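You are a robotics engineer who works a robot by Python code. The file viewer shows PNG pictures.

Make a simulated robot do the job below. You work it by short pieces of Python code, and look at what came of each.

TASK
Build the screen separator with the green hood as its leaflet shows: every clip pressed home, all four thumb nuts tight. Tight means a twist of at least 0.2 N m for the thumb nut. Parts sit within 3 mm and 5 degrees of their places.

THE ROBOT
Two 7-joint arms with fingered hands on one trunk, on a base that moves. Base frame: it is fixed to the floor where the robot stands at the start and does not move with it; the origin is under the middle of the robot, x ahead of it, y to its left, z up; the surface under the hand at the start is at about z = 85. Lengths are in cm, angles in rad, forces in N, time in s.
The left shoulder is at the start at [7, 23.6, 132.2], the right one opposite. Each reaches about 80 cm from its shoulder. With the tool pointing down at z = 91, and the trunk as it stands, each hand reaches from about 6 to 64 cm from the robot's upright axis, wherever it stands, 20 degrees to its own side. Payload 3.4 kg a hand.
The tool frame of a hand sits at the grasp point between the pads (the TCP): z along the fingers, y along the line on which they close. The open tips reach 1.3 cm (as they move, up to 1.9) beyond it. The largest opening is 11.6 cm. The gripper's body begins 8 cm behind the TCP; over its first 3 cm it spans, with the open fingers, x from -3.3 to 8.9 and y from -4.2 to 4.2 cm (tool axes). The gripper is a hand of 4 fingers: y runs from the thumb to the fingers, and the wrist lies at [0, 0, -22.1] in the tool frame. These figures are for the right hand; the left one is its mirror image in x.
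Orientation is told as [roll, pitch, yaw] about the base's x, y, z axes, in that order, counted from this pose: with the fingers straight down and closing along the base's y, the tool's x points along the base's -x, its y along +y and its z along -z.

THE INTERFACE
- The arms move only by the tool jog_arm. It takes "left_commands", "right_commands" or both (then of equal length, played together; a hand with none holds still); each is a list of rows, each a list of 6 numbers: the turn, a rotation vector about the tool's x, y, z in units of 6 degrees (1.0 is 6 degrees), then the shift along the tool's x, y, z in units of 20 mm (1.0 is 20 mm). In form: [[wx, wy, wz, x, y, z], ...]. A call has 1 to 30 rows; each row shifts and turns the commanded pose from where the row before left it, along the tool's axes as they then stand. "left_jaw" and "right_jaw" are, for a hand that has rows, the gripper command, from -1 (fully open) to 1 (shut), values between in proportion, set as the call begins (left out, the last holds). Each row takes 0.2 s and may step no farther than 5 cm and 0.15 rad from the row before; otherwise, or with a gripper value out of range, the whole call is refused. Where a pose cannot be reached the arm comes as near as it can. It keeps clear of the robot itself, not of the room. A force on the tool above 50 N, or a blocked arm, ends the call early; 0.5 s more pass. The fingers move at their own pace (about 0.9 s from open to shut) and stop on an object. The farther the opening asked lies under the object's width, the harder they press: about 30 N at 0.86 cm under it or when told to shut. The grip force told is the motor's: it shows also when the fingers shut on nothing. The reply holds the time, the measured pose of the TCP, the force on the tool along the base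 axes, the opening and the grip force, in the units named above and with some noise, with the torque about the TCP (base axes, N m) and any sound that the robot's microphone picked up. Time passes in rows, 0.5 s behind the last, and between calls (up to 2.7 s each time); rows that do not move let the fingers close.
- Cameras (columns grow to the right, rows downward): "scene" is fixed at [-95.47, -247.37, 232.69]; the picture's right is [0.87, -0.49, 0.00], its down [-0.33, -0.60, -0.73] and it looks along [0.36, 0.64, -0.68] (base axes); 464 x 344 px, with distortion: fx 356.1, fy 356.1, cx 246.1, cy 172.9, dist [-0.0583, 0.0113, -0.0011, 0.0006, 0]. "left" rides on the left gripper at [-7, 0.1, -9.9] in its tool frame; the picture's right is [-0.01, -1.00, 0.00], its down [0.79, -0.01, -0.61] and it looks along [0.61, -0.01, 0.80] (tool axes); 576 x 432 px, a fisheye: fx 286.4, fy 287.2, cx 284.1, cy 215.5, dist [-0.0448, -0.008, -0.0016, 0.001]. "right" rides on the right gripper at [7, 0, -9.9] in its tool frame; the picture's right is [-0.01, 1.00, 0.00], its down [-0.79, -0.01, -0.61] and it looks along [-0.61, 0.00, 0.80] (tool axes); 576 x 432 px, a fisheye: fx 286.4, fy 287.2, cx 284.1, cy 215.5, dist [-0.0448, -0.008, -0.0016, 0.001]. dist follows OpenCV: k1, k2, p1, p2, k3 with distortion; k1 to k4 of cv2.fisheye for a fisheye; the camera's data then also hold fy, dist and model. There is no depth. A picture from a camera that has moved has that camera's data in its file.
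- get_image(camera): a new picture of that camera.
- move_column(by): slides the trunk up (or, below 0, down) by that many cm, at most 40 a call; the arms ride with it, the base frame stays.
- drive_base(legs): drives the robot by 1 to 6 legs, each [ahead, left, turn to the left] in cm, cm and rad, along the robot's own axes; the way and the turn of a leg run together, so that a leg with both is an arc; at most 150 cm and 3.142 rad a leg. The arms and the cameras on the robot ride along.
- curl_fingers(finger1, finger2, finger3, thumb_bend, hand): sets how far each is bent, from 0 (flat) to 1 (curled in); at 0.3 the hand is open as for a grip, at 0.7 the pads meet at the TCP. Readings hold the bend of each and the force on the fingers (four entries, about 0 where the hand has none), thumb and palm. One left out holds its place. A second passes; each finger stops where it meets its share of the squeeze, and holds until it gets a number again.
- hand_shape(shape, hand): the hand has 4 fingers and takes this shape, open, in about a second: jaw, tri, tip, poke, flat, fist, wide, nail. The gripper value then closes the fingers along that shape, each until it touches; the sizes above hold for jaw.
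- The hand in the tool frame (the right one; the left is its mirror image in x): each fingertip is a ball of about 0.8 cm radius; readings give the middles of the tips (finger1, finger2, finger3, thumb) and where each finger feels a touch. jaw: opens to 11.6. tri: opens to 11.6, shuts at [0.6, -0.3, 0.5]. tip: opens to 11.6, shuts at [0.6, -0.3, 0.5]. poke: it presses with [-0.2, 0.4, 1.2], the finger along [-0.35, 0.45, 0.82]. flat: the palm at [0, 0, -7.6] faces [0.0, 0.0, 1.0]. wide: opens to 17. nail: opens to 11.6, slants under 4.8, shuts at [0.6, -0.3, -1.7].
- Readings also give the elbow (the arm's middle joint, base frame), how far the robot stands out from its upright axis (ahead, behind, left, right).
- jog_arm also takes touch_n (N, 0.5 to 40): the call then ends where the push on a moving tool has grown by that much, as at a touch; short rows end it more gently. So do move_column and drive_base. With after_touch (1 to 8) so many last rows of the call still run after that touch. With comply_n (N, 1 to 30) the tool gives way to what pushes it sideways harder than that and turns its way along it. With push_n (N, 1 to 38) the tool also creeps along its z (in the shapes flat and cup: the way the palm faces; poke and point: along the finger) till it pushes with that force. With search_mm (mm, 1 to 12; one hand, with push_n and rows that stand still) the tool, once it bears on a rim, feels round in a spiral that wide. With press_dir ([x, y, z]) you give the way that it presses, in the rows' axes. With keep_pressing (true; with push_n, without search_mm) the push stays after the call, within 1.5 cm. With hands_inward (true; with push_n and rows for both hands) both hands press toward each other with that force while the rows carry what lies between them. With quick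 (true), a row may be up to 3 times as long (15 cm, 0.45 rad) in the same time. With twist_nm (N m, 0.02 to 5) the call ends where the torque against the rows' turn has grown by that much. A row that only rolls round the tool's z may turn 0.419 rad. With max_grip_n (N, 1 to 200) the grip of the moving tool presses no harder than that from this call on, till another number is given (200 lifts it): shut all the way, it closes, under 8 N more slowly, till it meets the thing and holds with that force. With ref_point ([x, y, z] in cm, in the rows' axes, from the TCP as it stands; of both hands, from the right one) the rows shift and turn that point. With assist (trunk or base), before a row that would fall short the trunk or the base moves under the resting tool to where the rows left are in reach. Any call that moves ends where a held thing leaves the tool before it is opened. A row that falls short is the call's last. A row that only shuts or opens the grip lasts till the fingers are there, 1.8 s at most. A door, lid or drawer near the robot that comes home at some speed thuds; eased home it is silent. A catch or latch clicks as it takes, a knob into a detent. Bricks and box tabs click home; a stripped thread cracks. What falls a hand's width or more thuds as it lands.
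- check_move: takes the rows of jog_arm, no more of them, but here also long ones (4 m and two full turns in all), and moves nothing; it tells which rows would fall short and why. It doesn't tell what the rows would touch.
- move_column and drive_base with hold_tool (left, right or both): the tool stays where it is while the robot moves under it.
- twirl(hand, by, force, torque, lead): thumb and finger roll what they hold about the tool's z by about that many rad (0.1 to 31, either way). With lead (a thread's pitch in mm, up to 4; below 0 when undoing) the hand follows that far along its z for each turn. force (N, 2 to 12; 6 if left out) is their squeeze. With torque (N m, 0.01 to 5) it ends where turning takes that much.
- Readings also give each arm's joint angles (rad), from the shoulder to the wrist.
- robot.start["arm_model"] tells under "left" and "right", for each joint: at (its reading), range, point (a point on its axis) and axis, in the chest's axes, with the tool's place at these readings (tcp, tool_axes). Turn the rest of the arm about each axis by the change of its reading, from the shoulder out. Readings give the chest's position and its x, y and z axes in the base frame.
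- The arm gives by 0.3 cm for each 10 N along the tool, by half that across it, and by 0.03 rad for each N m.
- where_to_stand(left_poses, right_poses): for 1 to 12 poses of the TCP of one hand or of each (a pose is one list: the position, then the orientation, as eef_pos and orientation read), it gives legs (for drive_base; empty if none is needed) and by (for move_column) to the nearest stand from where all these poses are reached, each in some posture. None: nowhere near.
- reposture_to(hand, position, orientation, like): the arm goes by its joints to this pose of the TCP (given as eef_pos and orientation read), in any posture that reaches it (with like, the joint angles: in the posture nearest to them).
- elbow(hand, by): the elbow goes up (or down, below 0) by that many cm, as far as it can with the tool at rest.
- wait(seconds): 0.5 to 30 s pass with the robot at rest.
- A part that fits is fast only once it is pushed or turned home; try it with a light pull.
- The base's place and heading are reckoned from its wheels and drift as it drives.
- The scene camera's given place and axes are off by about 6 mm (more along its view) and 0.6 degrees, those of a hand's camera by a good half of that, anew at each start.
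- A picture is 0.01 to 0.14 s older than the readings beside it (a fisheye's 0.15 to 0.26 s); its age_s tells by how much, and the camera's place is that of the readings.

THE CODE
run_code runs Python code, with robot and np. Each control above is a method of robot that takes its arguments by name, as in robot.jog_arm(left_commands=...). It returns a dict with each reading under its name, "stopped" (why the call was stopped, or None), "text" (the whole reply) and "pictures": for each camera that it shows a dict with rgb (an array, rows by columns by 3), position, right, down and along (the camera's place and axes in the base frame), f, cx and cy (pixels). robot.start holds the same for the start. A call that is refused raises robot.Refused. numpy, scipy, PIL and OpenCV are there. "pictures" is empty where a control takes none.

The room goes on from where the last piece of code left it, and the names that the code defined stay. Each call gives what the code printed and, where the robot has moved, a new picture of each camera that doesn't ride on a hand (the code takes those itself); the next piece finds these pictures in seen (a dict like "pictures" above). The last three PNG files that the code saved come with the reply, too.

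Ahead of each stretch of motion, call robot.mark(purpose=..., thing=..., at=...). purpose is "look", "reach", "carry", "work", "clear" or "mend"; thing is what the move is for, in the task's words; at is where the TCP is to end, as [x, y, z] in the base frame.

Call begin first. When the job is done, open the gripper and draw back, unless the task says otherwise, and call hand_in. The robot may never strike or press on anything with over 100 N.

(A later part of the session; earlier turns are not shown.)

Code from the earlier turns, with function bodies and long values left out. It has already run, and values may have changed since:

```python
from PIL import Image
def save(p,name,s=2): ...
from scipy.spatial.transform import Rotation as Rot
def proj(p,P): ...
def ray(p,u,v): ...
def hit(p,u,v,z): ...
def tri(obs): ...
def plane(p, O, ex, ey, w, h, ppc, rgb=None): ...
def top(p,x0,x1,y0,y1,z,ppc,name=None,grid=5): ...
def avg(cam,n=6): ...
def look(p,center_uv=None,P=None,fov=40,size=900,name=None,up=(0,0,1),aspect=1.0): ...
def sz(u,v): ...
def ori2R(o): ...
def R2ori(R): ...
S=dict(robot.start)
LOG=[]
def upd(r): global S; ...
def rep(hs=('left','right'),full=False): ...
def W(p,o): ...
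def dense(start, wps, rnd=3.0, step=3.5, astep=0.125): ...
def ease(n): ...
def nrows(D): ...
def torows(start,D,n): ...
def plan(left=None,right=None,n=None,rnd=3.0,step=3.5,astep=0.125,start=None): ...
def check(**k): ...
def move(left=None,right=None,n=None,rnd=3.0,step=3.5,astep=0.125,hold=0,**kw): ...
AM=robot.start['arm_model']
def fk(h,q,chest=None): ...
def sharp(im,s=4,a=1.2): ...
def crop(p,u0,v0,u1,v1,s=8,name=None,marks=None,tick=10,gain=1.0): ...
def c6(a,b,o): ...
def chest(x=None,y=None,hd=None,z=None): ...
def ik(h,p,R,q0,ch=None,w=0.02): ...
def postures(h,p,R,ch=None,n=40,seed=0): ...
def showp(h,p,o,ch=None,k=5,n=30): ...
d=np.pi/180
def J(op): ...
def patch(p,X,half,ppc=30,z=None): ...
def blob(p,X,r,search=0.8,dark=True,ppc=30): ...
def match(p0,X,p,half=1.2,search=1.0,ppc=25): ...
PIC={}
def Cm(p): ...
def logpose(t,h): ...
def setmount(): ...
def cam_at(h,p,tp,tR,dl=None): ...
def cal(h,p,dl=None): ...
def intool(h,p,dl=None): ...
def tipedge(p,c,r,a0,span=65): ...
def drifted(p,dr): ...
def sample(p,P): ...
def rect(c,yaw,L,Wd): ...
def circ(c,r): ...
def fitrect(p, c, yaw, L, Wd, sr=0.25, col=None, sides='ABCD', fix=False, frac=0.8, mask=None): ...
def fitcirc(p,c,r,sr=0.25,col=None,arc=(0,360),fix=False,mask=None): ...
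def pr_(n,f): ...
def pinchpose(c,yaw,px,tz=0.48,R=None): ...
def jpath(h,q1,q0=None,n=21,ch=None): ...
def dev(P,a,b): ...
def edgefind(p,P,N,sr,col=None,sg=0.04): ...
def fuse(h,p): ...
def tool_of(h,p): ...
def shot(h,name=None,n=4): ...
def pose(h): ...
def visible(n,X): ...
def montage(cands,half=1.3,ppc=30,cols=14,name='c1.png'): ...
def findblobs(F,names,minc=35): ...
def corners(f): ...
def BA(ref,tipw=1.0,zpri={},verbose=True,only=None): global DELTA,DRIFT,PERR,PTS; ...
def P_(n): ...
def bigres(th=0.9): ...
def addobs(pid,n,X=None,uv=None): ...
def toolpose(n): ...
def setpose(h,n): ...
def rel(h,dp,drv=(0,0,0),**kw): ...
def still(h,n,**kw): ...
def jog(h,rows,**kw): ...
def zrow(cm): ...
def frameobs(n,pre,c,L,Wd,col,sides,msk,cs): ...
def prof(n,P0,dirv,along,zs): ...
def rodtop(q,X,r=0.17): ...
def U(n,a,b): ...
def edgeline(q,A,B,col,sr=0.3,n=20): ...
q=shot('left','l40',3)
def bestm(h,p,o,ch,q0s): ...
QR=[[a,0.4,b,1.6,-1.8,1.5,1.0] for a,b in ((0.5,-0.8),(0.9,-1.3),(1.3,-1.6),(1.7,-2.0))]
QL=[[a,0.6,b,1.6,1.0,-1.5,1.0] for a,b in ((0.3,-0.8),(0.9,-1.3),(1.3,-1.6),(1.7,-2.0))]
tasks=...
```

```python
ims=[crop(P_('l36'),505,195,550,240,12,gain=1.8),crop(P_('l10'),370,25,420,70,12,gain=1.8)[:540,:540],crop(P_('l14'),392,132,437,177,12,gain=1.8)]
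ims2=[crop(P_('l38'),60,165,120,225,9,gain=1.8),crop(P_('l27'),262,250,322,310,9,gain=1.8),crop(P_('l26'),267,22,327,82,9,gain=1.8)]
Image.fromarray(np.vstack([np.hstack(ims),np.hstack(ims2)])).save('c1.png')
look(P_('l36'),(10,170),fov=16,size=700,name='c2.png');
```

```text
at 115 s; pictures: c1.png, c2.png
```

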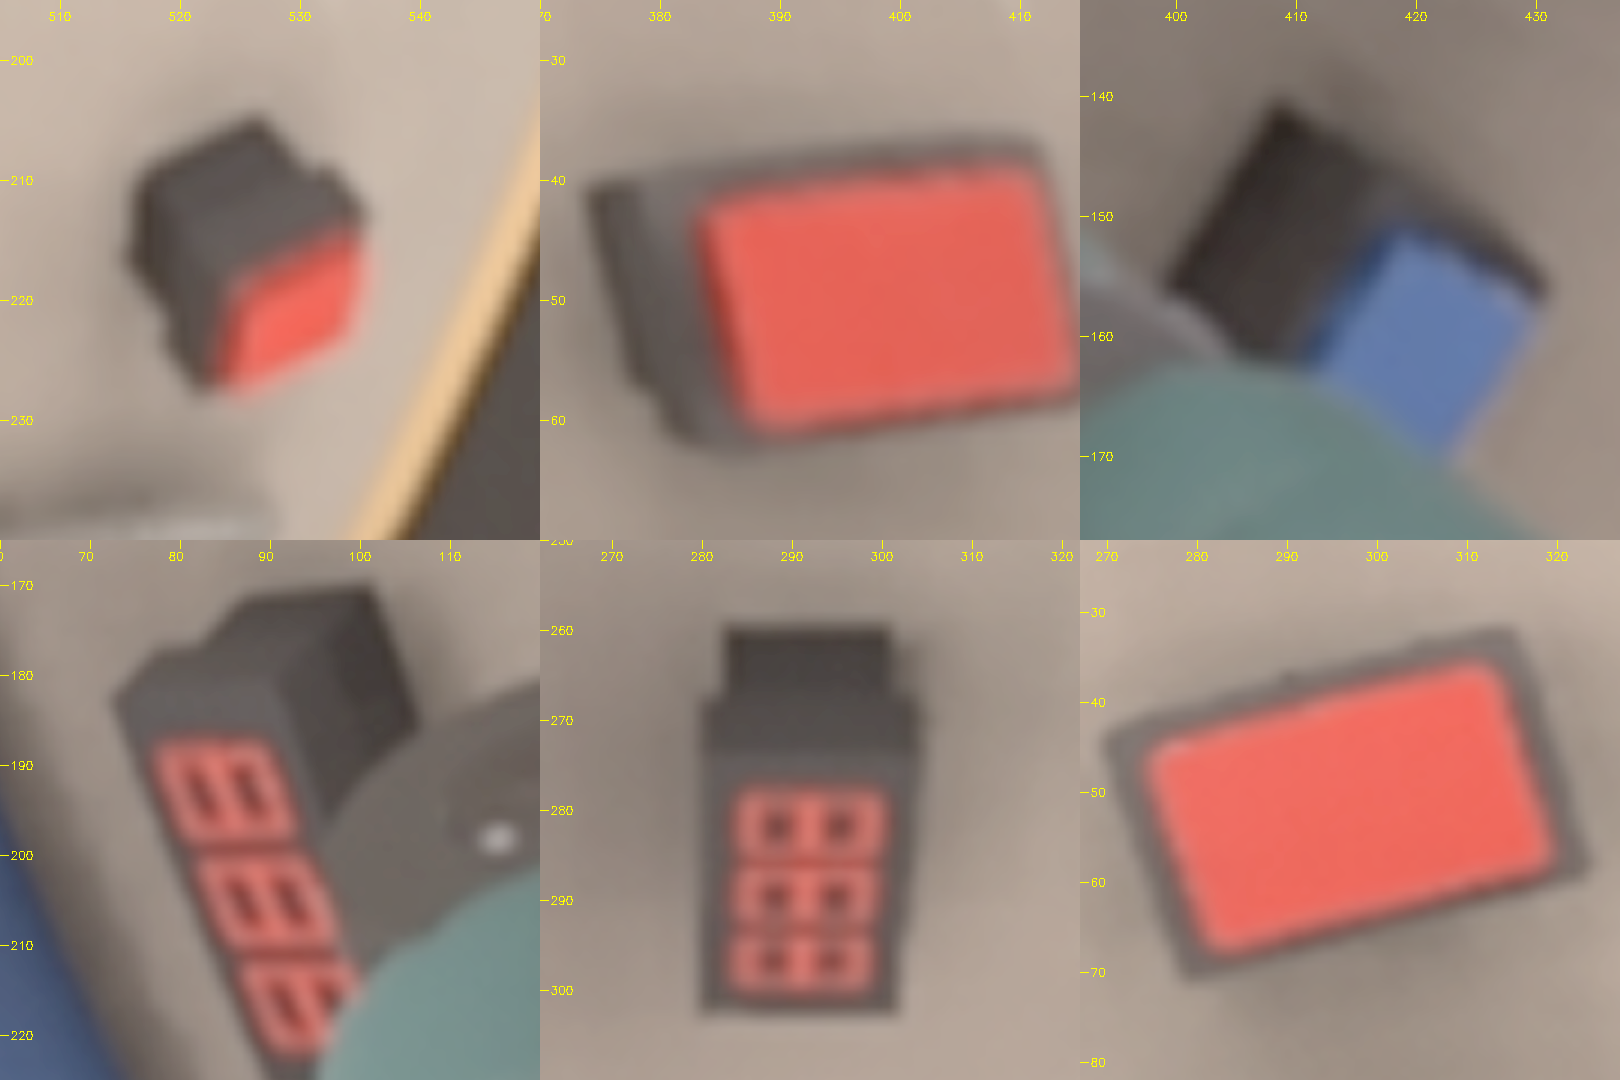

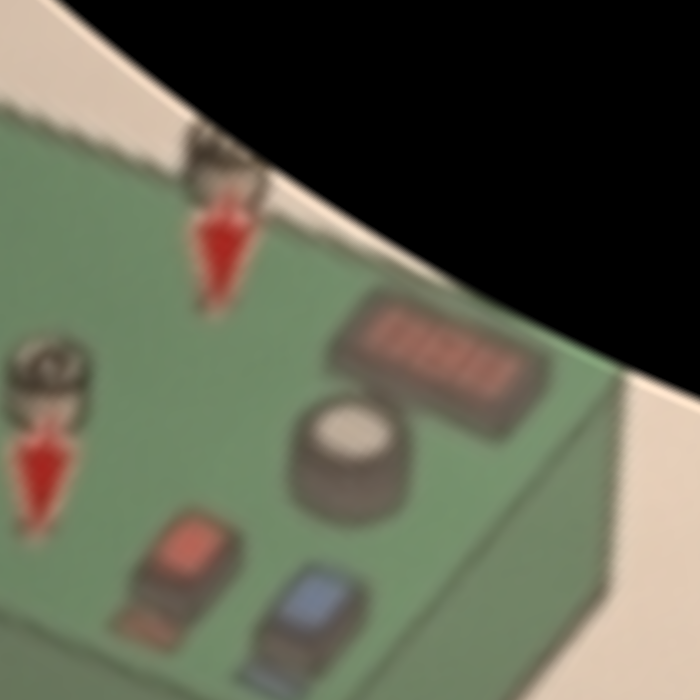

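```python
qt=intool('left',PIC['l4'][2])
def onx(qt,u,v,x): 
    r=ray(qt,u,v); return (qt['position']+r*(x-qt['position'][0])/r[0]).round(2)
print('open 4.3:',[onx(qt,*uv,-1.9) for uv in ((209,152),(181,172),(113,205),(135,320))])
print('closed 1.6:',[onx(intool('left',PIC['l8'][2]),*uv,1.9) for uv in ((249,222),(225,243),(175,275))])
print('open 11.6:',[onx(intool('left',PIC['l3'][2]),*uv,-1.9) for uv in ((134,157),(126,171),(102,205))])
# red cap and bezel
print('cap',tri([(P_('l26'),275.8,45.3),(P_('l10'),383.3,42),(P_('l36'),524.8,219)]))
print('cap',tri([(P_('l26'),282.8,68),(P_('l10'),388,61.3),(P_('l36'),524,228.3)]))
print('bezel top',tri([(P_('l26'),317,31),(P_('l10'),412,35.8),(P_('l36'),535.8,212.5)]))
print('bezel bottom on ray', hit(P_('l36'),532.3,208.8,86.0),hit(P_('l36'),532.3,208.8,86.2),'body bottom',hit(P_('l36'),527,204.5,85.05))
for z in (86.8,87.0):
    f=fitrect(P_('l26'),[23.4,-17.2,z],12*d,2.35,1.6,sr=0.4,col=[-1,-1,-1]);pr_('red bezel',f)
    f=fitrect(P_('l17'),[23.4,-17.2,z],12*d,2.35,1.6,sr=0.4,col=[-1,-1,-1]);pr_('red bezel',f)
    f=fitrect(P_('l3'),[69.6,14.6,z],0,2.35,1.6,sr=0.4,col=[-1,-1,-1]);pr_('blue bezel',f)
print('bin',tri([(P_('l3'),259,206),(P_('l14'),492,113)]),tri([(P_('l3'),373,203),(P_('l14'),345,20)]))
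top(P_('l3'),60,73,1,19,89.2,40,'c1.png',grid=1);
```

```text
open 4.3: [array([-1.9 ,  2.87,  0.46]), array([-1.9 ,  3.57, -1.22]), array([-1.9 ,  5.55, -3.32]), array([-1.9 ,  2.86, -7.47])]
closed 1.6: [array([1.9 , 1.42, 0.61]), array([ 1.9 ,  2.36, -0.91]), array([ 1.9 ,  4.21, -2.94])]
open 11.6: [array([-1.9 ,  6.52,  0.42]), array([-1.9 ,  6.26, -0.9 ]), array([-1.9 ,  6.08, -3.31])]
cap (array([ 25.05292075, -18.00617663,  86.37675782]), [array([1., 0.]), array([-1.6,  0.2]), array([ 0.5, -0.1])])
cap (array([ 24.69052589, -16.77869013,  86.6001702 ]), [array([1. , 0.2]), array([-1.1, -0.3]), array([0.2, 0.1])])
bezel top (array([ 23.05439009, -18.82199838,  86.34798168]), [array([0.1, 0.7]), array([-1.6,  0.6]), array([ 0.9, -0.6])])
bezel bottom on ray [ 23.85408461 -19.05631958  86.        ] [ 24.15441952 -19.22105264  86.2       ] body bottom [ 24.05554392 -18.97874022  85.05      ]
red bezel {'c': [23.363, -17.516, 86.8], 'yaw': 9.98, 'L': 1.954, 'W': 1.429, 'err': 0.051}
red bezel {'c': [23.584, -17.469, 86.8], 'yaw': 17.12, 'L': 2.394, 'W': 1.583, 'err': 0.04}
blue bezel {'c': [69.543, 14.428, 86.8], 'yaw': 0.82, 'L': 2.524, 'W': 1.711, 'err': 0.01}
red bezel {'c': [23.725, -17.255, 87.0], 'yaw': 18.91, 'L': 2.696, 'W': 1.139, 'err': 0.029}
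red bezel {'c': [23.565, -17.351, 87.0], 'yaw': 20.33, 'L': 2.337, 'W': 1.296, 'err': 0.038}
blue bezel {'c': [69.513, 14.425, 87.0], 'yaw': 0.98, 'L': 2.509, 'W': 1.702, 'err': 0.011}
bin (array([62.92878928, 16.23870005, 88.88346597]), [array([0.4, 3. ]), array([-1.6,  3.3])]) (array([63.44620727,  4.5418493 , 87.47396803]), [array([0.2, 1.7]), array([-0.9,  2.5])])
at 115 s; pictures: c1.png
```

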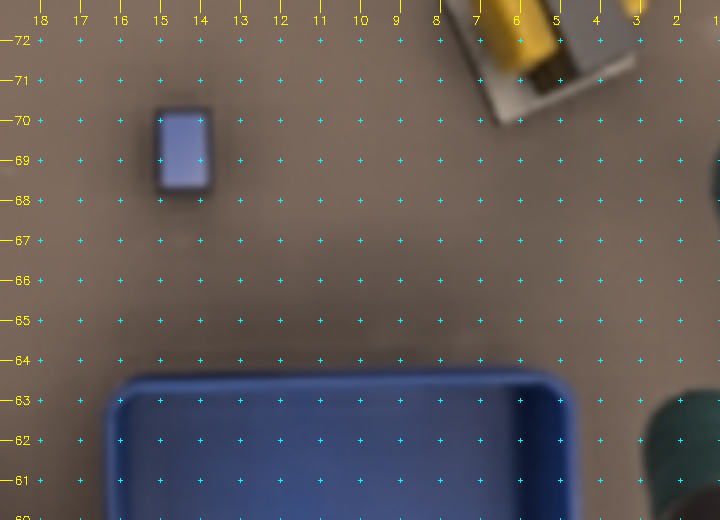

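```python
p,R=pose('left'); R=ori2R([0,0,-90*d]); yS=-179.2*d
wp=[W([28.1,5.4,92.7],R),W([35,4.6,94],R),W([44,6,96],[0,0,-105*d]),W([60,12,96.5],[0,0,-165*d]),W([67.65,14.45,94.5],[0,0,yS]),W([67.65,14.45,91.5],[0,0,yS])]
k=dict(left=wp,rnd=1.5)
r=check(**k); r2=check(left=wp+[W([67.65,14.45,86.7],[0,0,yS])],rnd=1.5)
if 'every row' in r['text']:
    robot.mark(purpose='clear',thing='pump',at=[28.1,5.4,92.7])
    jog('left',[zrow(-0.85),zrow(0)],left_jaw=J(5.0)); print(S['left_force'],S['left_eef_pos'])
    robot.mark(purpose='reach',thing='blue switch',at=[67.65,14.45,86.7])
    move(**k,hold=2); rep(('left',))
    q=shot('left','l41',5); save(q,'l.png')
```

```text
19 rows: every row is in reach
left fingertips at the last pose, as now bent (base frame): [[65.9, 12.3, 90.1], [69.7, 12.4, 90.1], [69.6, 16.6, 90.1], [65.8, 16.7, 90.2]]
21 rows: every row is in reach
left fingertips at the last pose, as now bent (base frame): [[65.9, 12.3, 85.3], [69.7, 12.5, 85.3], [69.6, 16.7, 85.3], [65.8, 16.7, 85.4]]
[-0.4, 0.7, -0.3] [28.11, 5.5, 88.01]
t 120.6 stopped: None base [4.6, -6.6, -0.431] chest z 139.58 out [53.1, 26.3, 53.4, 51.0]
left [67.61, 14.64, 91.46] [0.007, 0.003, -3.127] F [-0.8, 0.4, 0.0] M [0.03, -0.01, 0.02] open 4.97 grip 0.1 
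   q [0.677, 0.934, -0.986, 1.035, 1.234, -1.162, -1.105] elb [41.25, 24.25, 126.44] ff [0.1, 0.1, 0.1, 0.0, 0.0, 0.0]
  > left joints allow a turn about the tool's z of: [1.92, -4.189]
  > stops so far: 1
at 121 s; pictures: scene, l.png
```

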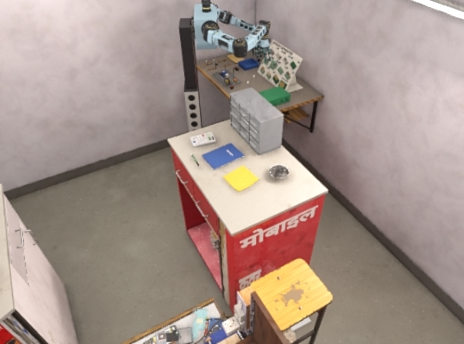

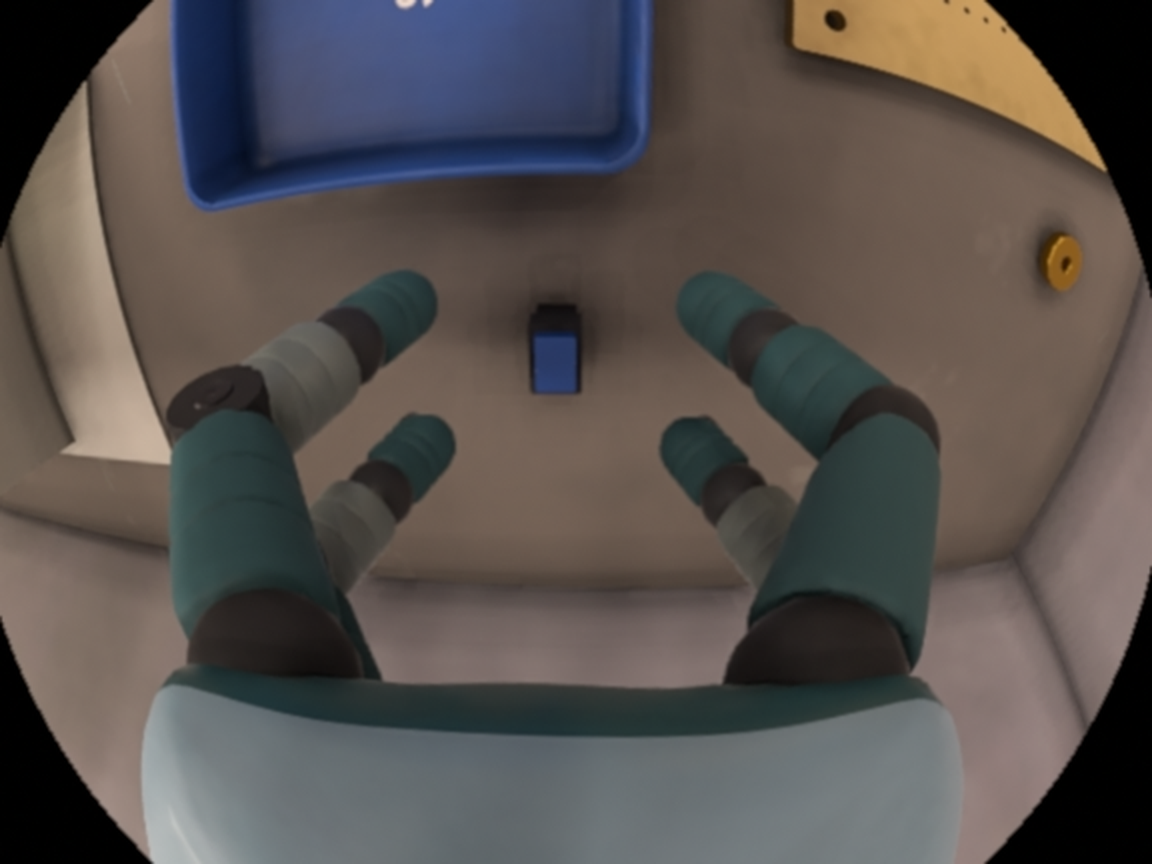

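```python
q=P_('l41')
for z in (86.4,86.7,87.0):
    for n in ('l41','l3','l2'):
        f=fitrect(P_(n),[69.55,14.45,z],0,2.05,1.3,sr=0.4,col=[-0.3,0,1],frac=0.6);pr_('cap '+n,f)
print('cap corners',tri([(q,288,166.3),(P_('l14'),411,162.3)]),tri([(q,267.5,166.3),(P_('l14'),418.6,151)]))
crop(q,250,140,310,210,13,'c1.png',gain=2.0);
```

```text
cap l41 {'c': [69.816, 14.452, 86.4], 'yaw': 1.19, 'L': 2.123, 'W': 1.29, 'err': 0.002}
cap l3 {'c': [69.638, 14.433, 86.4], 'yaw': 1.68, 'L': 1.985, 'W': 1.231, 'err': 0.002}
cap l2 {'c': [69.628, 14.444, 86.4], 'yaw': 2.47, 'L': 1.983, 'W': 1.234, 'err': 0.005}
cap l41 {'c': [69.638, 14.459, 86.7], 'yaw': 1.07, 'L': 2.08, 'W': 1.262, 'err': 0.001}
cap l3 {'c': [69.593, 14.429, 86.7], 'yaw': 1.62, 'L': 1.965, 'W': 1.221, 'err': 0.002}
cap l2 {'c': [69.586, 14.433, 86.7], 'yaw': 2.51, 'L': 1.962, 'W': 1.222, 'err': 0.008}
cap l41 {'c': [69.46, 14.467, 87.0], 'yaw': 1.17, 'L': 2.037, 'W': 1.239, 'err': 0.001}
cap l3 {'c': [69.551, 14.426, 87.0], 'yaw': 1.63, 'L': 1.944, 'W': 1.209, 'err': 0.001}
cap l2 {'c': [69.543, 14.422, 87.0], 'yaw': 2.38, 'L': 1.939, 'W': 1.213, 'err': 0.006}
cap corners (array([69.98123428, 15.2084647 , 84.6020415 ]), [array([1.3, 3.3]), array([ 0. , -2.9])]) (array([68.6242206 , 13.89061732, 86.78088716]), [array([0.1, 0.2]), array([-0. , -0.2])])
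at 121 s; pictures: c1.png
```

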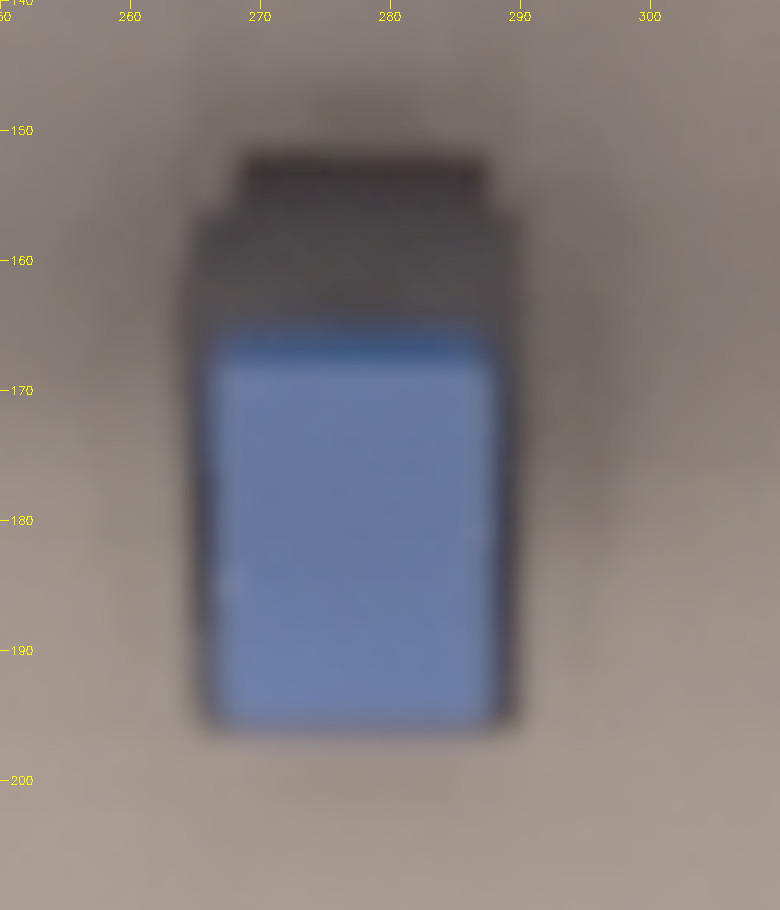

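```python
yS=(1.2-180)*d
g=pinchpose([69.52,14.46,86.5],yS,1.88,0.40)
move(left=[g],step=1.8,hold=1); rep(('left',))
q=shot('left','l42',3); tp,tR=pose('left'); print(tp-g[0])
f=fitrect(q,[69.5,14.45,86.95],0,2.05,1.25,sr=0.3,col=[-0.3,0,1],frac=0.6);pr_('cap',f); ct=tR.T@(f['c']-tp); print(ct)
if abs(ct[0]-1.88)<0.35 and abs(ct[1])<0.3:
    upd(robot.curl_fingers(hand='left',finger2=0.75,finger3=0.75)); rep(('left',))
    q=shot('left','l43',4)
crop(q,235,180,325,270,10,'c1.png',gain=2.0);
```

```text
t 122.0 stopped: None base [4.6, -6.6, -0.431] chest z 139.58 out [53.4, 26.3, 53.2, 51.0]
left [67.85, 14.33, 87.17] [-0.001, -0.003, -3.122] F [0.0, 0.2, -0.5] M [-0.02, 0.01, 0.01] open 4.97 grip 0.2 
   q [0.691, 0.782, -0.997, 0.787, 1.211, -1.089, -1.197] elb [42.12, 20.58, 124.35] ff [0.0, 0.0, 0.0, 0.0, 0.1, 0.0]
  > left joints allow a turn about the tool's z of: [1.745, -4.189]
  > stops so far: 1
[ 0.17534743 -0.12385344  0.17009792]
cap {'c': [69.564, 14.383, 86.95], 'yaw': 1.56, 'L': 2.163, 'W': 1.247, 'err': 0.001}
[ 1.74996058 -0.04955197  0.11630183]
t 123.2 stopped: None base [4.6, -6.6, -0.431] chest z 139.58 out [52.9, 26.3, 52.3, 51.0]
left [67.85, 14.33, 87.18] [-0.002, -0.003, -3.118] F [0.3, -1.2, 0.6] M [0.07, -0.03, 0.03] open 5.01 grip 8.2 
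   q [0.691, 0.782, -0.997, 0.787, 1.211, -1.089, -1.196] elb [42.12, 20.58, 124.35] ff [0.0, 8.0, 7.9, 0.0, 0.0, 0.0]
  > left_touch: [-, [1.94, 0.8, 0.42], [1.9, -0.81, 0.39], -]
  > stops so far: 1
at 123 s; pictures: scene, c1.png
```

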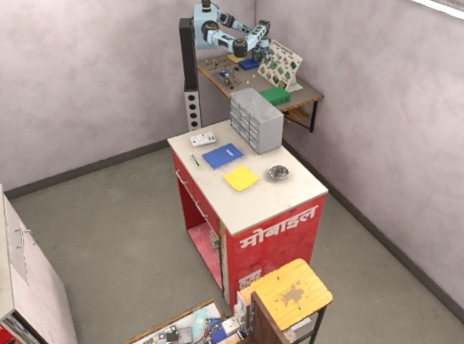

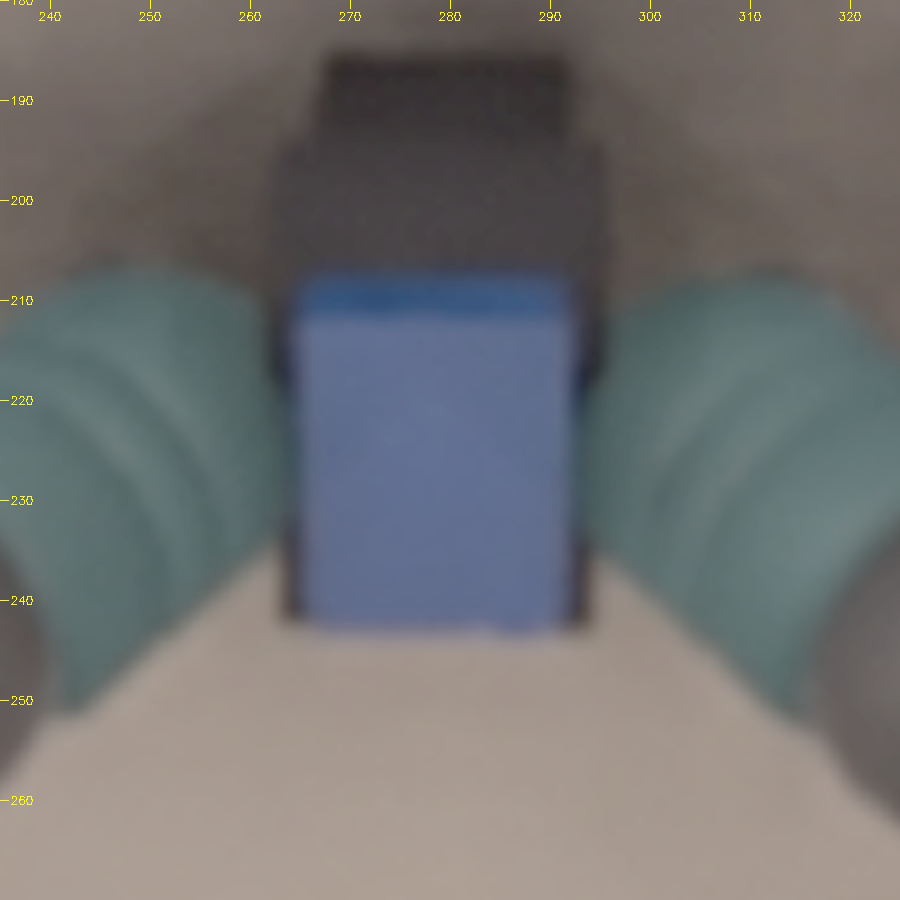

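```python
p,R=pose('left')
robot.mark(purpose='carry',thing='blue switch, held ready for step 6',at=[65,14.5,101])
move(left=[(p+[0,0,6],R),(p+[-3,0,14],R)],rnd=3); rep(('left',))
q=shot('left','l44',3); crop(q,235,170,325,260,7,'c1.png',gain=2.0)
def equiv(w,b):
    c=S['robot x, y, heading']; Rz=Rot.from_euler('z',c[2]-b[2]).as_matrix()
    return (Rz@(w[0]-[b[0],b[1],0])+[c[0],c[1],0],Rz@w[1])
hp=[W([41,-49.4,96],[0,0,0]),W([41,-49.4,89.5],[0,0,0]),W([40,-48,101],[0,0,0]),W([36,-28,102],[0,0,45*d]),W([28,-0.8,101],[0,0,90*d]),W([28,-0.8,90.5],[0,0,90*d])]
for b in ([-4,-9,-0.3],[-4,-8,-0.2],[-3,-7,-0.3]):
    print(b); check(right=[equiv(w,b) for w in hp])
q=P_('l17')
for uv in ((425,55),(440,0),(415,30)): print(uv,[hit(q,*uv,z).round(0) for z in (0,15,30)])
```

```text
t 125.0 stopped: None base [4.6, -6.6, -0.431] chest z 139.58 out [50.1, 26.3, 55.0, 51.0]
left [64.74, 14.4, 101.1] [-0.002, -0.002, -3.118] F [-0.1, 0.1, -0.1] M [0.02, -0.03, 0.0] open 5.01 grip 7.8 
   q [0.689, 1.211, -0.96, 1.489, 1.307, -1.321, -0.894] elb [39.54, 30.1, 131.38] ff [0.1, 7.8, 7.8, 0.0, 0.0, 0.1]
  > left_touch: [-, [1.85, 0.86, 0.34], [1.85, -0.76, 0.38], -]
  > left joints allow a turn about the tool's z of: [2.094, -3.84]
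  > stops so far: 1
[-4, -9, -0.3]
32 rows: right hand would fall short: row 25, 26, 27 (row 25: the arm would meet the robot's body; short by 1.1 cm and 0.0 rad; the last pose is in reach with the trunk moved by -10.0 cm; with assist the robot looks for a place from which the rows are in reach)
right fingertips at the last pose, as now bent (base frame): [[30.7, -3.9, 89.9], [31.2, -0.1, 89.9], [44.3, -1.9, 89.9], [43.8, -5.6, 89.9]]
[-4, -8, -0.2]
32 rows: every row is in reach
right fingertips at the last pose, as now bent (base frame): [[30.6, -7.4, 89.9], [31.5, -3.7, 89.9], [44.3, -6.8, 90.0], [43.4, -10.5, 90.0]]
[-3, -7, -0.3]
32 rows: every row is in reach
right fingertips at the last pose, as now bent (base frame): [[29.5, -5.7, 89.9], [30.0, -1.9, 89.9], [43.1, -3.7, 89.9], [42.6, -7.5, 89.9]]
(425, 55) [array([-28., -16.,   0.]), array([-20., -17.,  15.]), array([-13., -17.,  30.])]
(440, 0) [array([-34., -43.,   0.]), array([-25., -39.,  15.]), array([-17., -36.,  30.])]
(415, 30) [array([-23., -26.,   0.]), array([-16., -25.,  15.]), array([ -9., -24.,  30.])]
at 125 s; pictures: scene, c1.png
```

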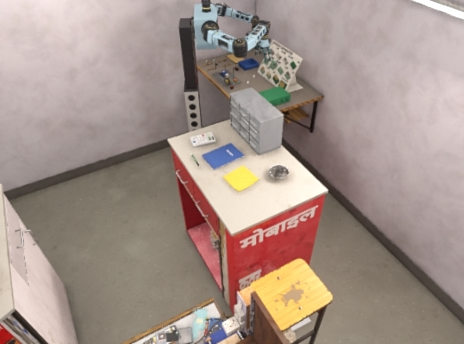

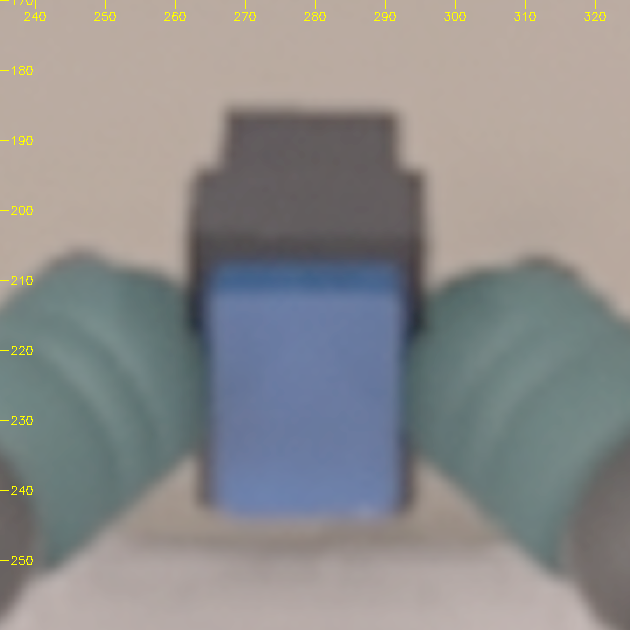

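```python
obs=[('l4',232,310),('l4',230,338),('l2',60,66),('l2',40,56),('l8',240,290),('l8',235,338),('l41',527,315),('l41',543,360),('l14',500,350),('l14',513,400)]
A=[];b=[]
for n,u,v in obs:
    q=P_(n); r=ray(q,u,v); nn=np.array([-r[1],r[0]]); nn/=np.linalg.norm(nn); A.append(nn); b.append(nn@q['position'][:2])
X=np.linalg.lstsq(np.array(A),np.array(b),rcond=None)[0]; print(X,(np.array(A)@X-b).round(2))
print([ (r['time'],r['left_elbow'],r['stands out'][2],r['robot x, y, heading']) for r in LOG if r['time'] in (14.2,88.8,109.8,125.0)])
```

```text
[83.0289294  44.12273087] [ 0.34  0.14  0.26  0.33 -0.18 -0.29 -0.23 -0.14 -0.24  0.01]
[(14.2, [31.59, 35.02, 116.36], 56.9, [4.6, -6.6, -0.431]), (88.8, [32.92, 30.24, 124.03], 52.5, [4.6, -6.6, -0.431]), (109.8, [32.81, 32.73, 127.28], 54.5, [4.6, -6.6, -0.431]), (125.0, [39.54, 30.1, 131.38], 55.0, [4.6, -6.6, -0.431])]
at 125 s; pictures: none, as the robot has not moved
```

```python
robot.mark(purpose='reach',thing='green hood',at=[41,-49.4,89.5])
upd(robot.drive_base(legs=[[-7.6,-4.45,0.231]])); STAND=3; rep()
upd(robot.hand_shape(shape='wide',hand='right')); print(S['right_fingertips'],S['right_opening'],S['right_bend'])
q=shot('right','r6',5); save(q,'r.png'); q=shot('left','l45',4); save(q,'l.png')
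```

```text
t 127.9 stopped: stopped in leg 1: the robot was blocked (the scanner: something stands in the base's way); the commanded pose is now the measured one base [4.19, -7.49, -0.409] chest z 139.67 out [50.1, 26.3, 55.0, 51.0]
left [63.46, 15.82, 101.04] [-0.001, -0.003, -3.095] F [0.3, 0.2, -0.8] M [0.03, 0.0, 0.05] open 5.01 grip 8.0 
   q [0.691, 1.211, -0.958, 1.487, 1.307, -1.325, -0.895] elb [37.9, 30.5, 131.51] ff [0.1, 7.8, 7.9, 0.1, 0.0, 0.0]
right [36.1, -43.34, 120.36] [0.001, 0.002, 0.027] F [0.1, -0.1, 0.1] M [-0.03, -0.01, 0.0] open 11.62 grip 0.1 
   q [1.429, 0.946, -1.311, 1.972, -1.59, 1.735, 2.15] elb [9.67, -57.85, 137.79] ff [0.0, 0.0, 0.0, 0.0, 0.0, 0.0]
  > left_touch: [-, [1.91, 0.81, 0.39], [1.9, -0.87, 0.35], -]
  > stops so far: 2
  > stopped in leg 1: the robot was blocked (the scanner: something stands in the base's way); the commanded pose is now the measured one
[[1.86, 9.45, -1.24], [-1.95, 9.35, -1.26], [-1.94, -9.42, -1.26], [1.9, -9.35, -1.25]] 17.01 [0.0, 0.0, 0.0, 0.0]
at 129 s; pictures: scene, r.png, l.png
```

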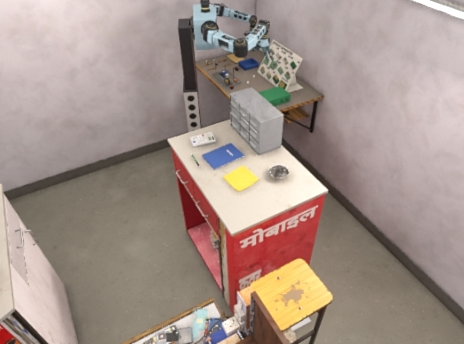

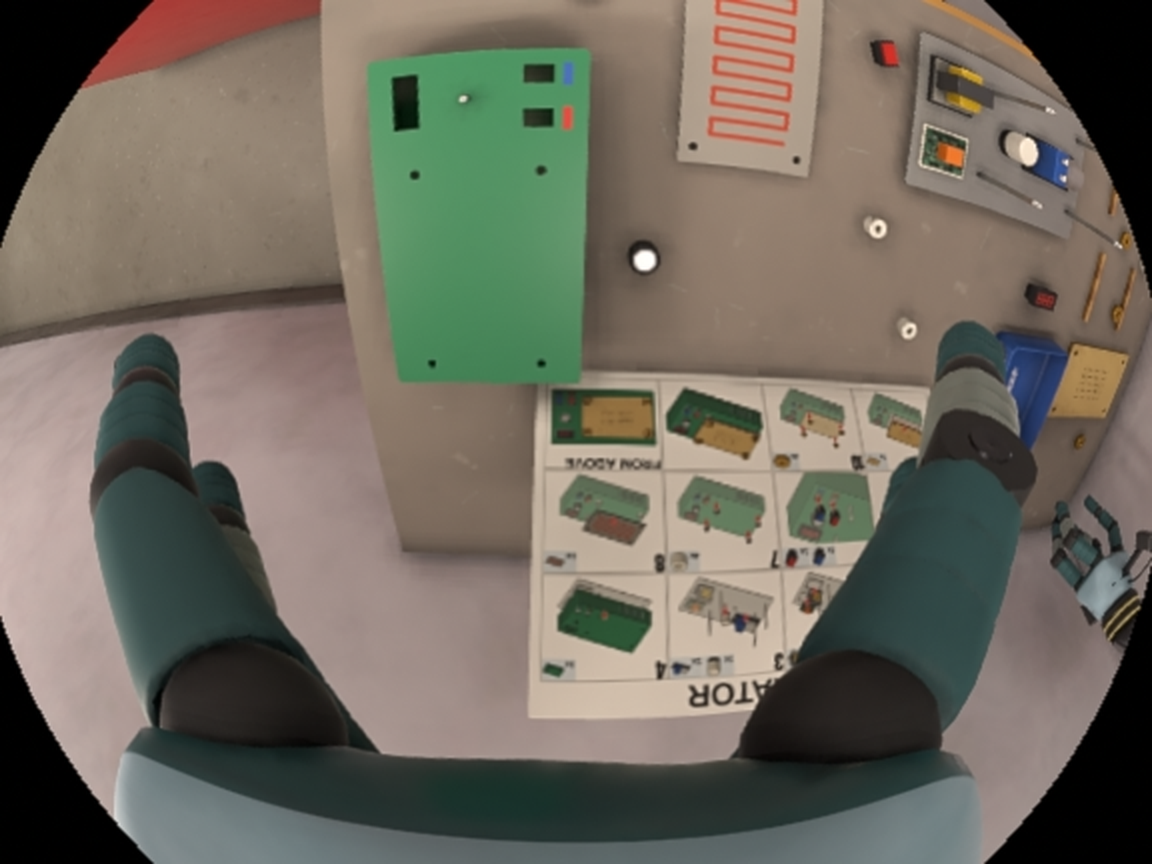

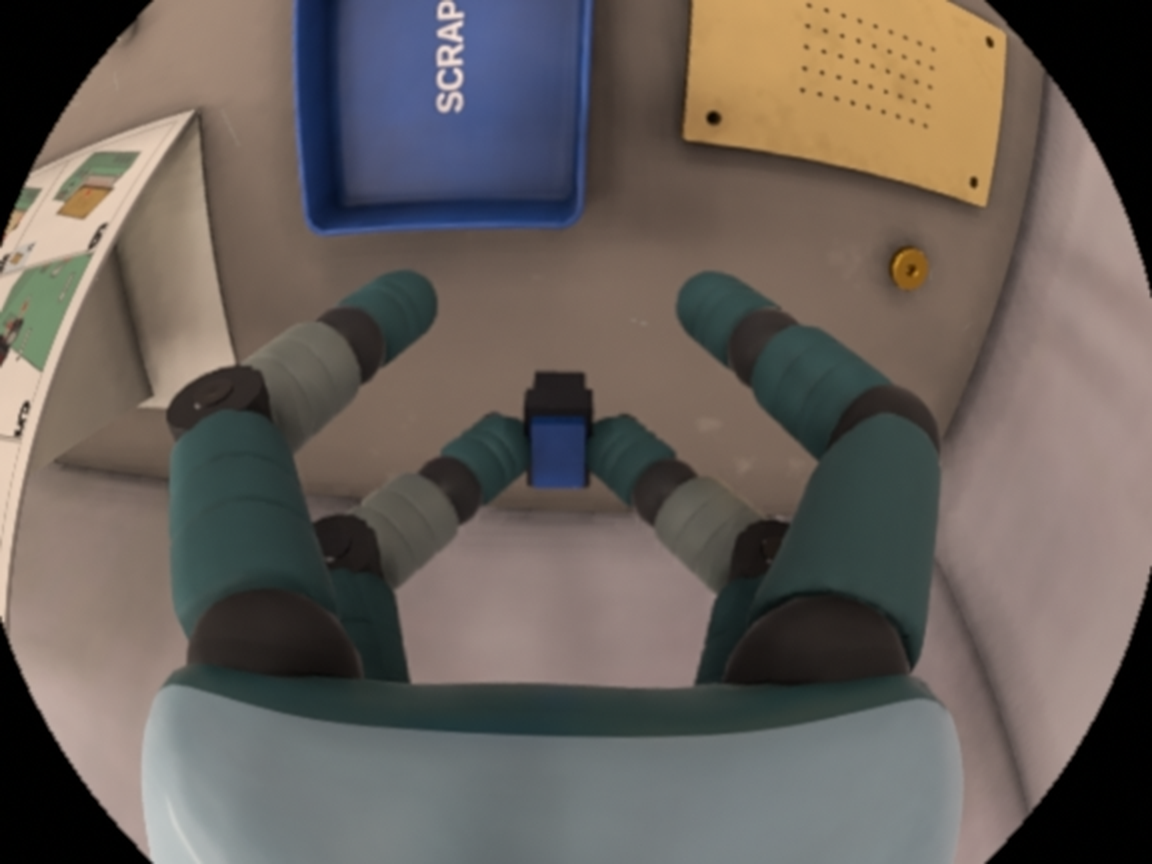

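```python
ims=[crop(P_(n),380,0,576,130,4,gain=1.5) for n in ('l17','l25','l10','l36','l27','l9')]
Image.fromarray(np.vstack([np.hstack(ims[i:i+2]) for i in (0,2,4)])).save('c1.png')
crop(P_('l36'),480,120,576,330,5,'c2.png',gain=1.5);
```

```text
at 129 s; pictures: c1.png, c2.png
```

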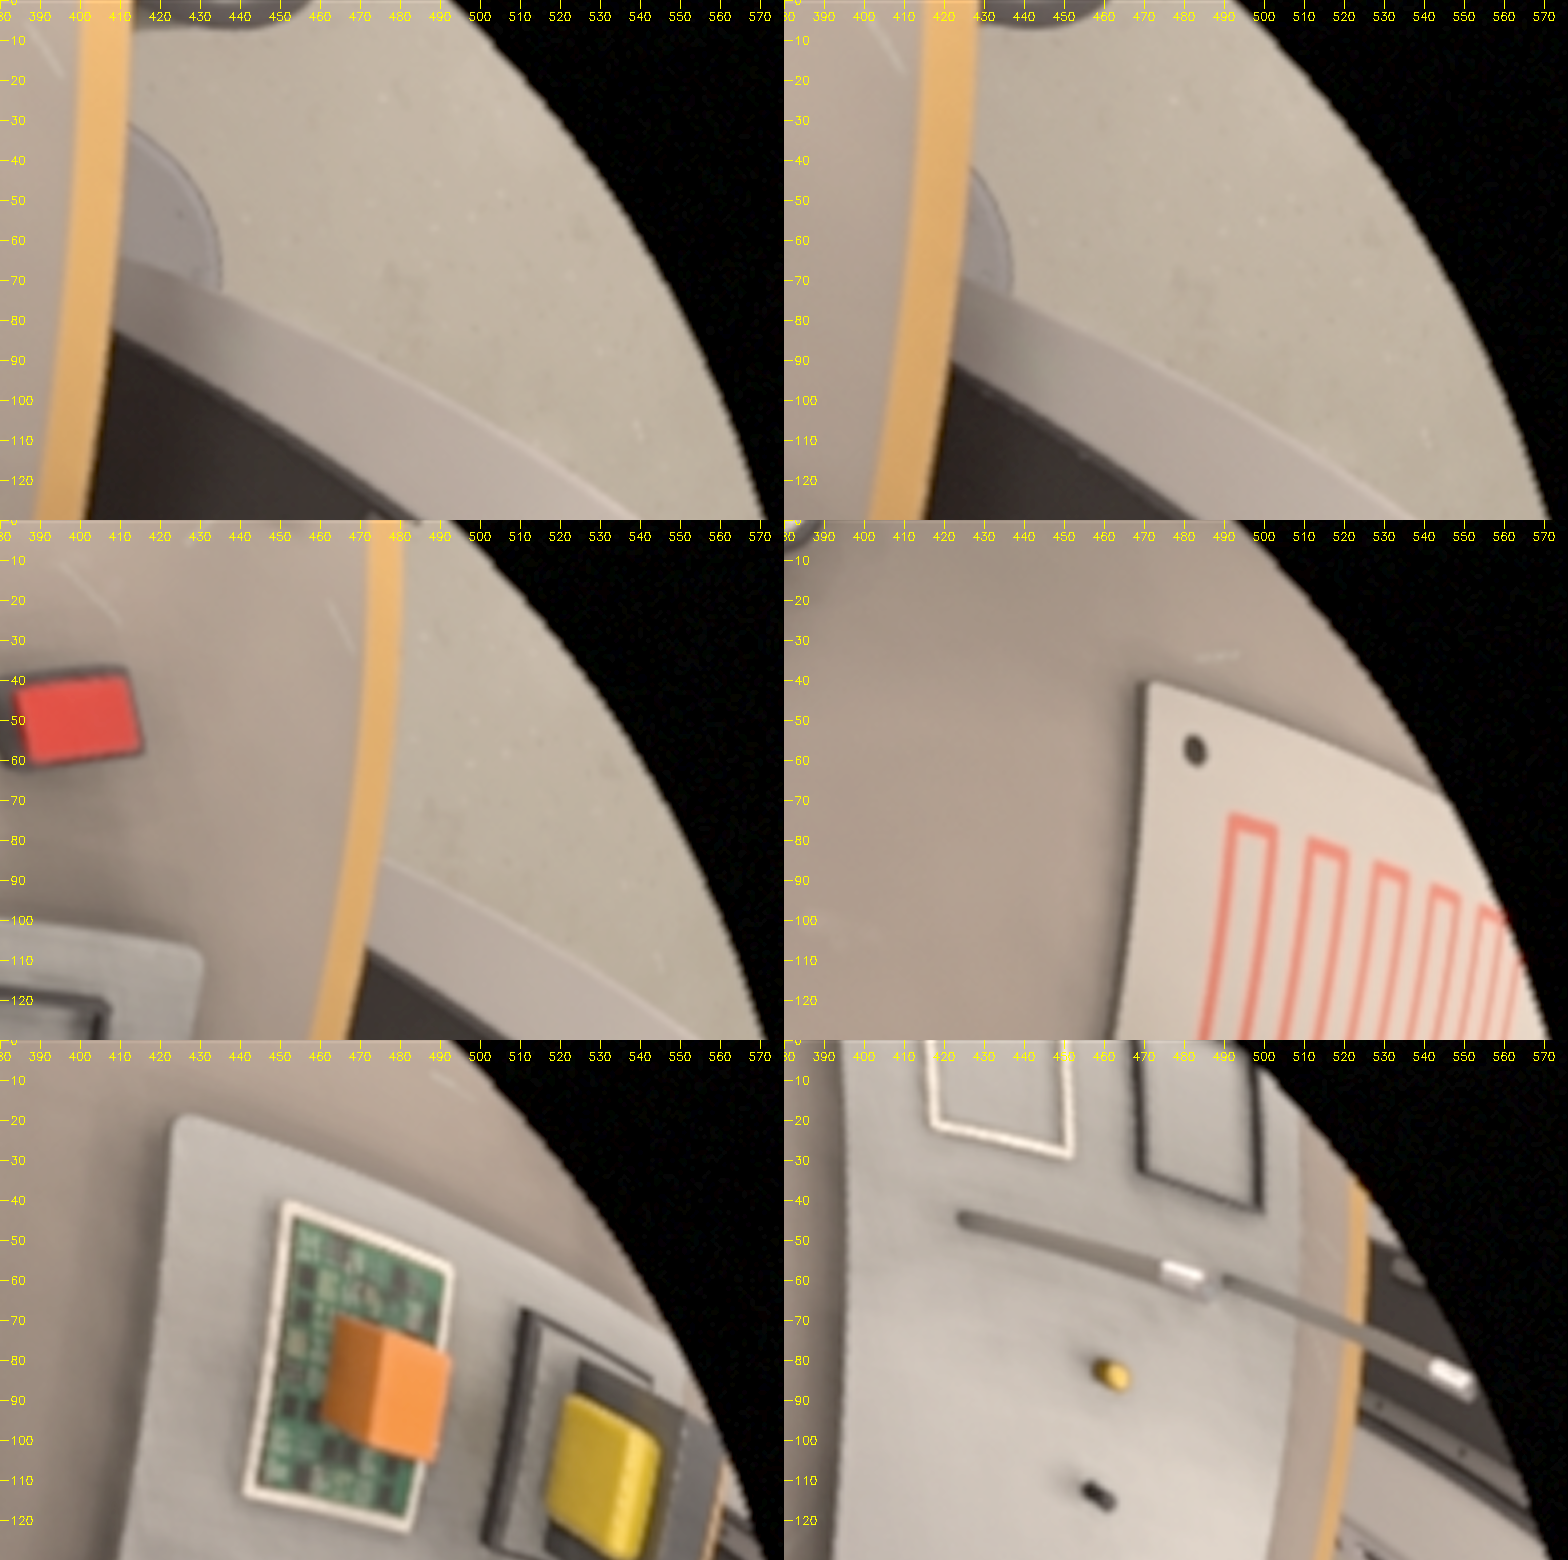

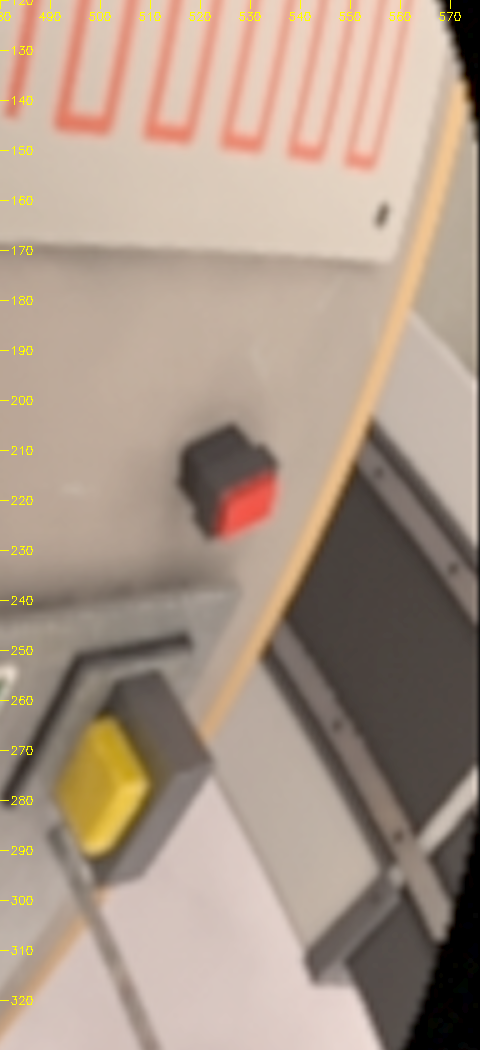

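```python
def short(t):
    t=t.split('\n')[0]
    return 'OK' if 'every row' in t else t.split('short:')[1][:150] if 'short:' in t else t
def chk(h,wps,b=None):
    if b is not None: wps=[equiv(w,b) for w in wps]
    c=plan(**{h:wps}); N=len(c[h+'_commands'])
    if N>30: c=plan(**{h:wps},step=3.5*N/27,astep=.125*N/27)
    return short(robot.check_move(**c)['text'])
cur=chest(); print(S['chest position'],S['robot x, y, heading'])
for b in ([4.2,-7.3,-0.2],[4.2,-7.3,0],[0,-4.5,-0.25],[-2,-3.5,-0.3]):
    print(b,'hood',chk('right',hp,b))
    print('    D',chk('right',[W([30,-10,100],[0,0,90*d]),W([23.6,8.4,99],[0,0,90*d]),W([23.6,8.4,96],[0,0,90*d])],b))
    print('    heater',chk('right',[W([30,-10,100],[0,0,90*d]),W([28,2.6,99],[0,0,90*d]),W([28,2.6,93.5],[0,0,90*d])],b))
    print('    L plate',chk('left',[W([50,5,101],[0,0,-100*d]),W([28,2.6,99],[0,0,-90*d]),W([28,2.6,94.5],[0,0,-90*d])],b))
    print('    L blue',chk('left',[W([50,0,101],[0,0,-180*d]),W([22,-12,100],[0,0,-180*d]),W([22,-12,93],[0,0,-180*d])],b))
```

```text
[4.5, -7.56, 139.67] [4.19, -7.49, -0.409]
[4.2, -7.3, -0.2] hood OK
    D  row 17, 18, 19 (row 17: the arm would meet the robot's body; short by 2.0 cm and 0.0 rad; no clear posture reaches the last pose from here; it does w
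    heater OK
    L plate OK
    L blue OK
[4.2, -7.3, 0] hood OK
    D OK
    heater OK
    L plate OK
    L blue OK
[0, -4.5, -0.25] hood OK
    D  row 18, 19 (row 18: the arm would meet the robot's body; short by 1.9 cm and 0.0 rad; no clear posture reaches the last pose from here; it does with 
    heater OK
    L plate OK
    L blue OK
[-2, -3.5, -0.3] hood OK
    D  row 18, 19, 20 (row 18: the arm would meet the robot's body; short by 0.4 cm and 0.0 rad; no clear posture reaches the last pose from here; it does w
    heater OK
    L plate OK
    L blue OK
at 129 s; pictures: scene
```

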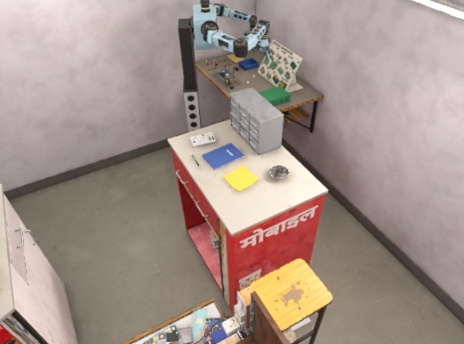

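```python
JOGS=[]
_jog=robot.jog_arm
def jog_rec(**k):
    pre={h:(list(S[h+'_joint angles']),list(S['chest position']),S['chest axes']) for h in ('left','right')}
    r=_jog(**k); JOGS.append((pre,k,{h:r[h+'_joint angles'] for h in ('left','right')},r['chest position'])); return r
try: robot.jog_arm=jog_rec
except Exception as e: print(e)
move(right=[W([41,-49.3,98.5],[0,0,0])]); rep(('right',))
upd(robot.drive_base(legs=[[0,0,0.39]],hold_tool='both')); STAND=4; rep()
upd(robot.wait(seconds=0.5))
q=shot('right','r7',5); save(q,'r.png')
```

```text
t 130.9 stopped: None base [4.19, -7.49, -0.409] chest z 139.67 out [57.2, 26.3, 55.0, 47.0]
right [40.8, -49.07, 98.43] [-0.001, 0.001, 0.0] F [0.5, 0.2, -0.1] M [0.03, 0.0, 0.0] open 17.01 grip 0.1 
   q [1.094, 0.761, -1.48, 1.445, -1.892, 1.293, 1.874] elb [12.09, -54.73, 129.91] ff [0.0, 0.0, 0.0, 0.0, 0.1, 0.1]
  > left_touch: [-, [1.89, 0.74, 0.35], [1.95, -0.79, 0.38], -]
  > right joints allow a turn about the tool's z of: [1.222, -4.887]
  > stops so far: 2
t 134.6 stopped: None base [3.97, -7.35, -0.015] chest z 139.7 out [63.6, 26.3, 40.6, 56.5]
left [63.33, 15.99, 101.21] [-0.001, -0.003, -3.085] F [0.6, 0.8, 0.3] M [-0.03, 0.02, 0.01] open 5.01 grip 8.0 
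   q [1.042, 0.456, -1.079, 0.934, 1.056, -1.473, -1.11] elb [34.52, 25.48, 128.05] ff [0.0, 7.8, 7.8, 0.1, 0.0, 0.1]
right [41.13, -49.0, 98.45] [0.001, -0.002, 0.007] F [-0.1, -0.1, -0.4] M [-0.01, 0.04, 0.0] open 17.01 grip 0.1 
   q [0.941, 1.426, -1.491, 1.831, -1.82, 1.066, 2.012] elb [15.76, -58.1, 135.67] ff [0.1, 0.0, 0.0, 0.0, 0.0, 0.0]
  > left_touch: [-, [1.9, 0.84, 0.38], [1.85, -0.81, 0.4], -]
  > stops so far: 2
at 135 s; pictures: scene, r.png
```

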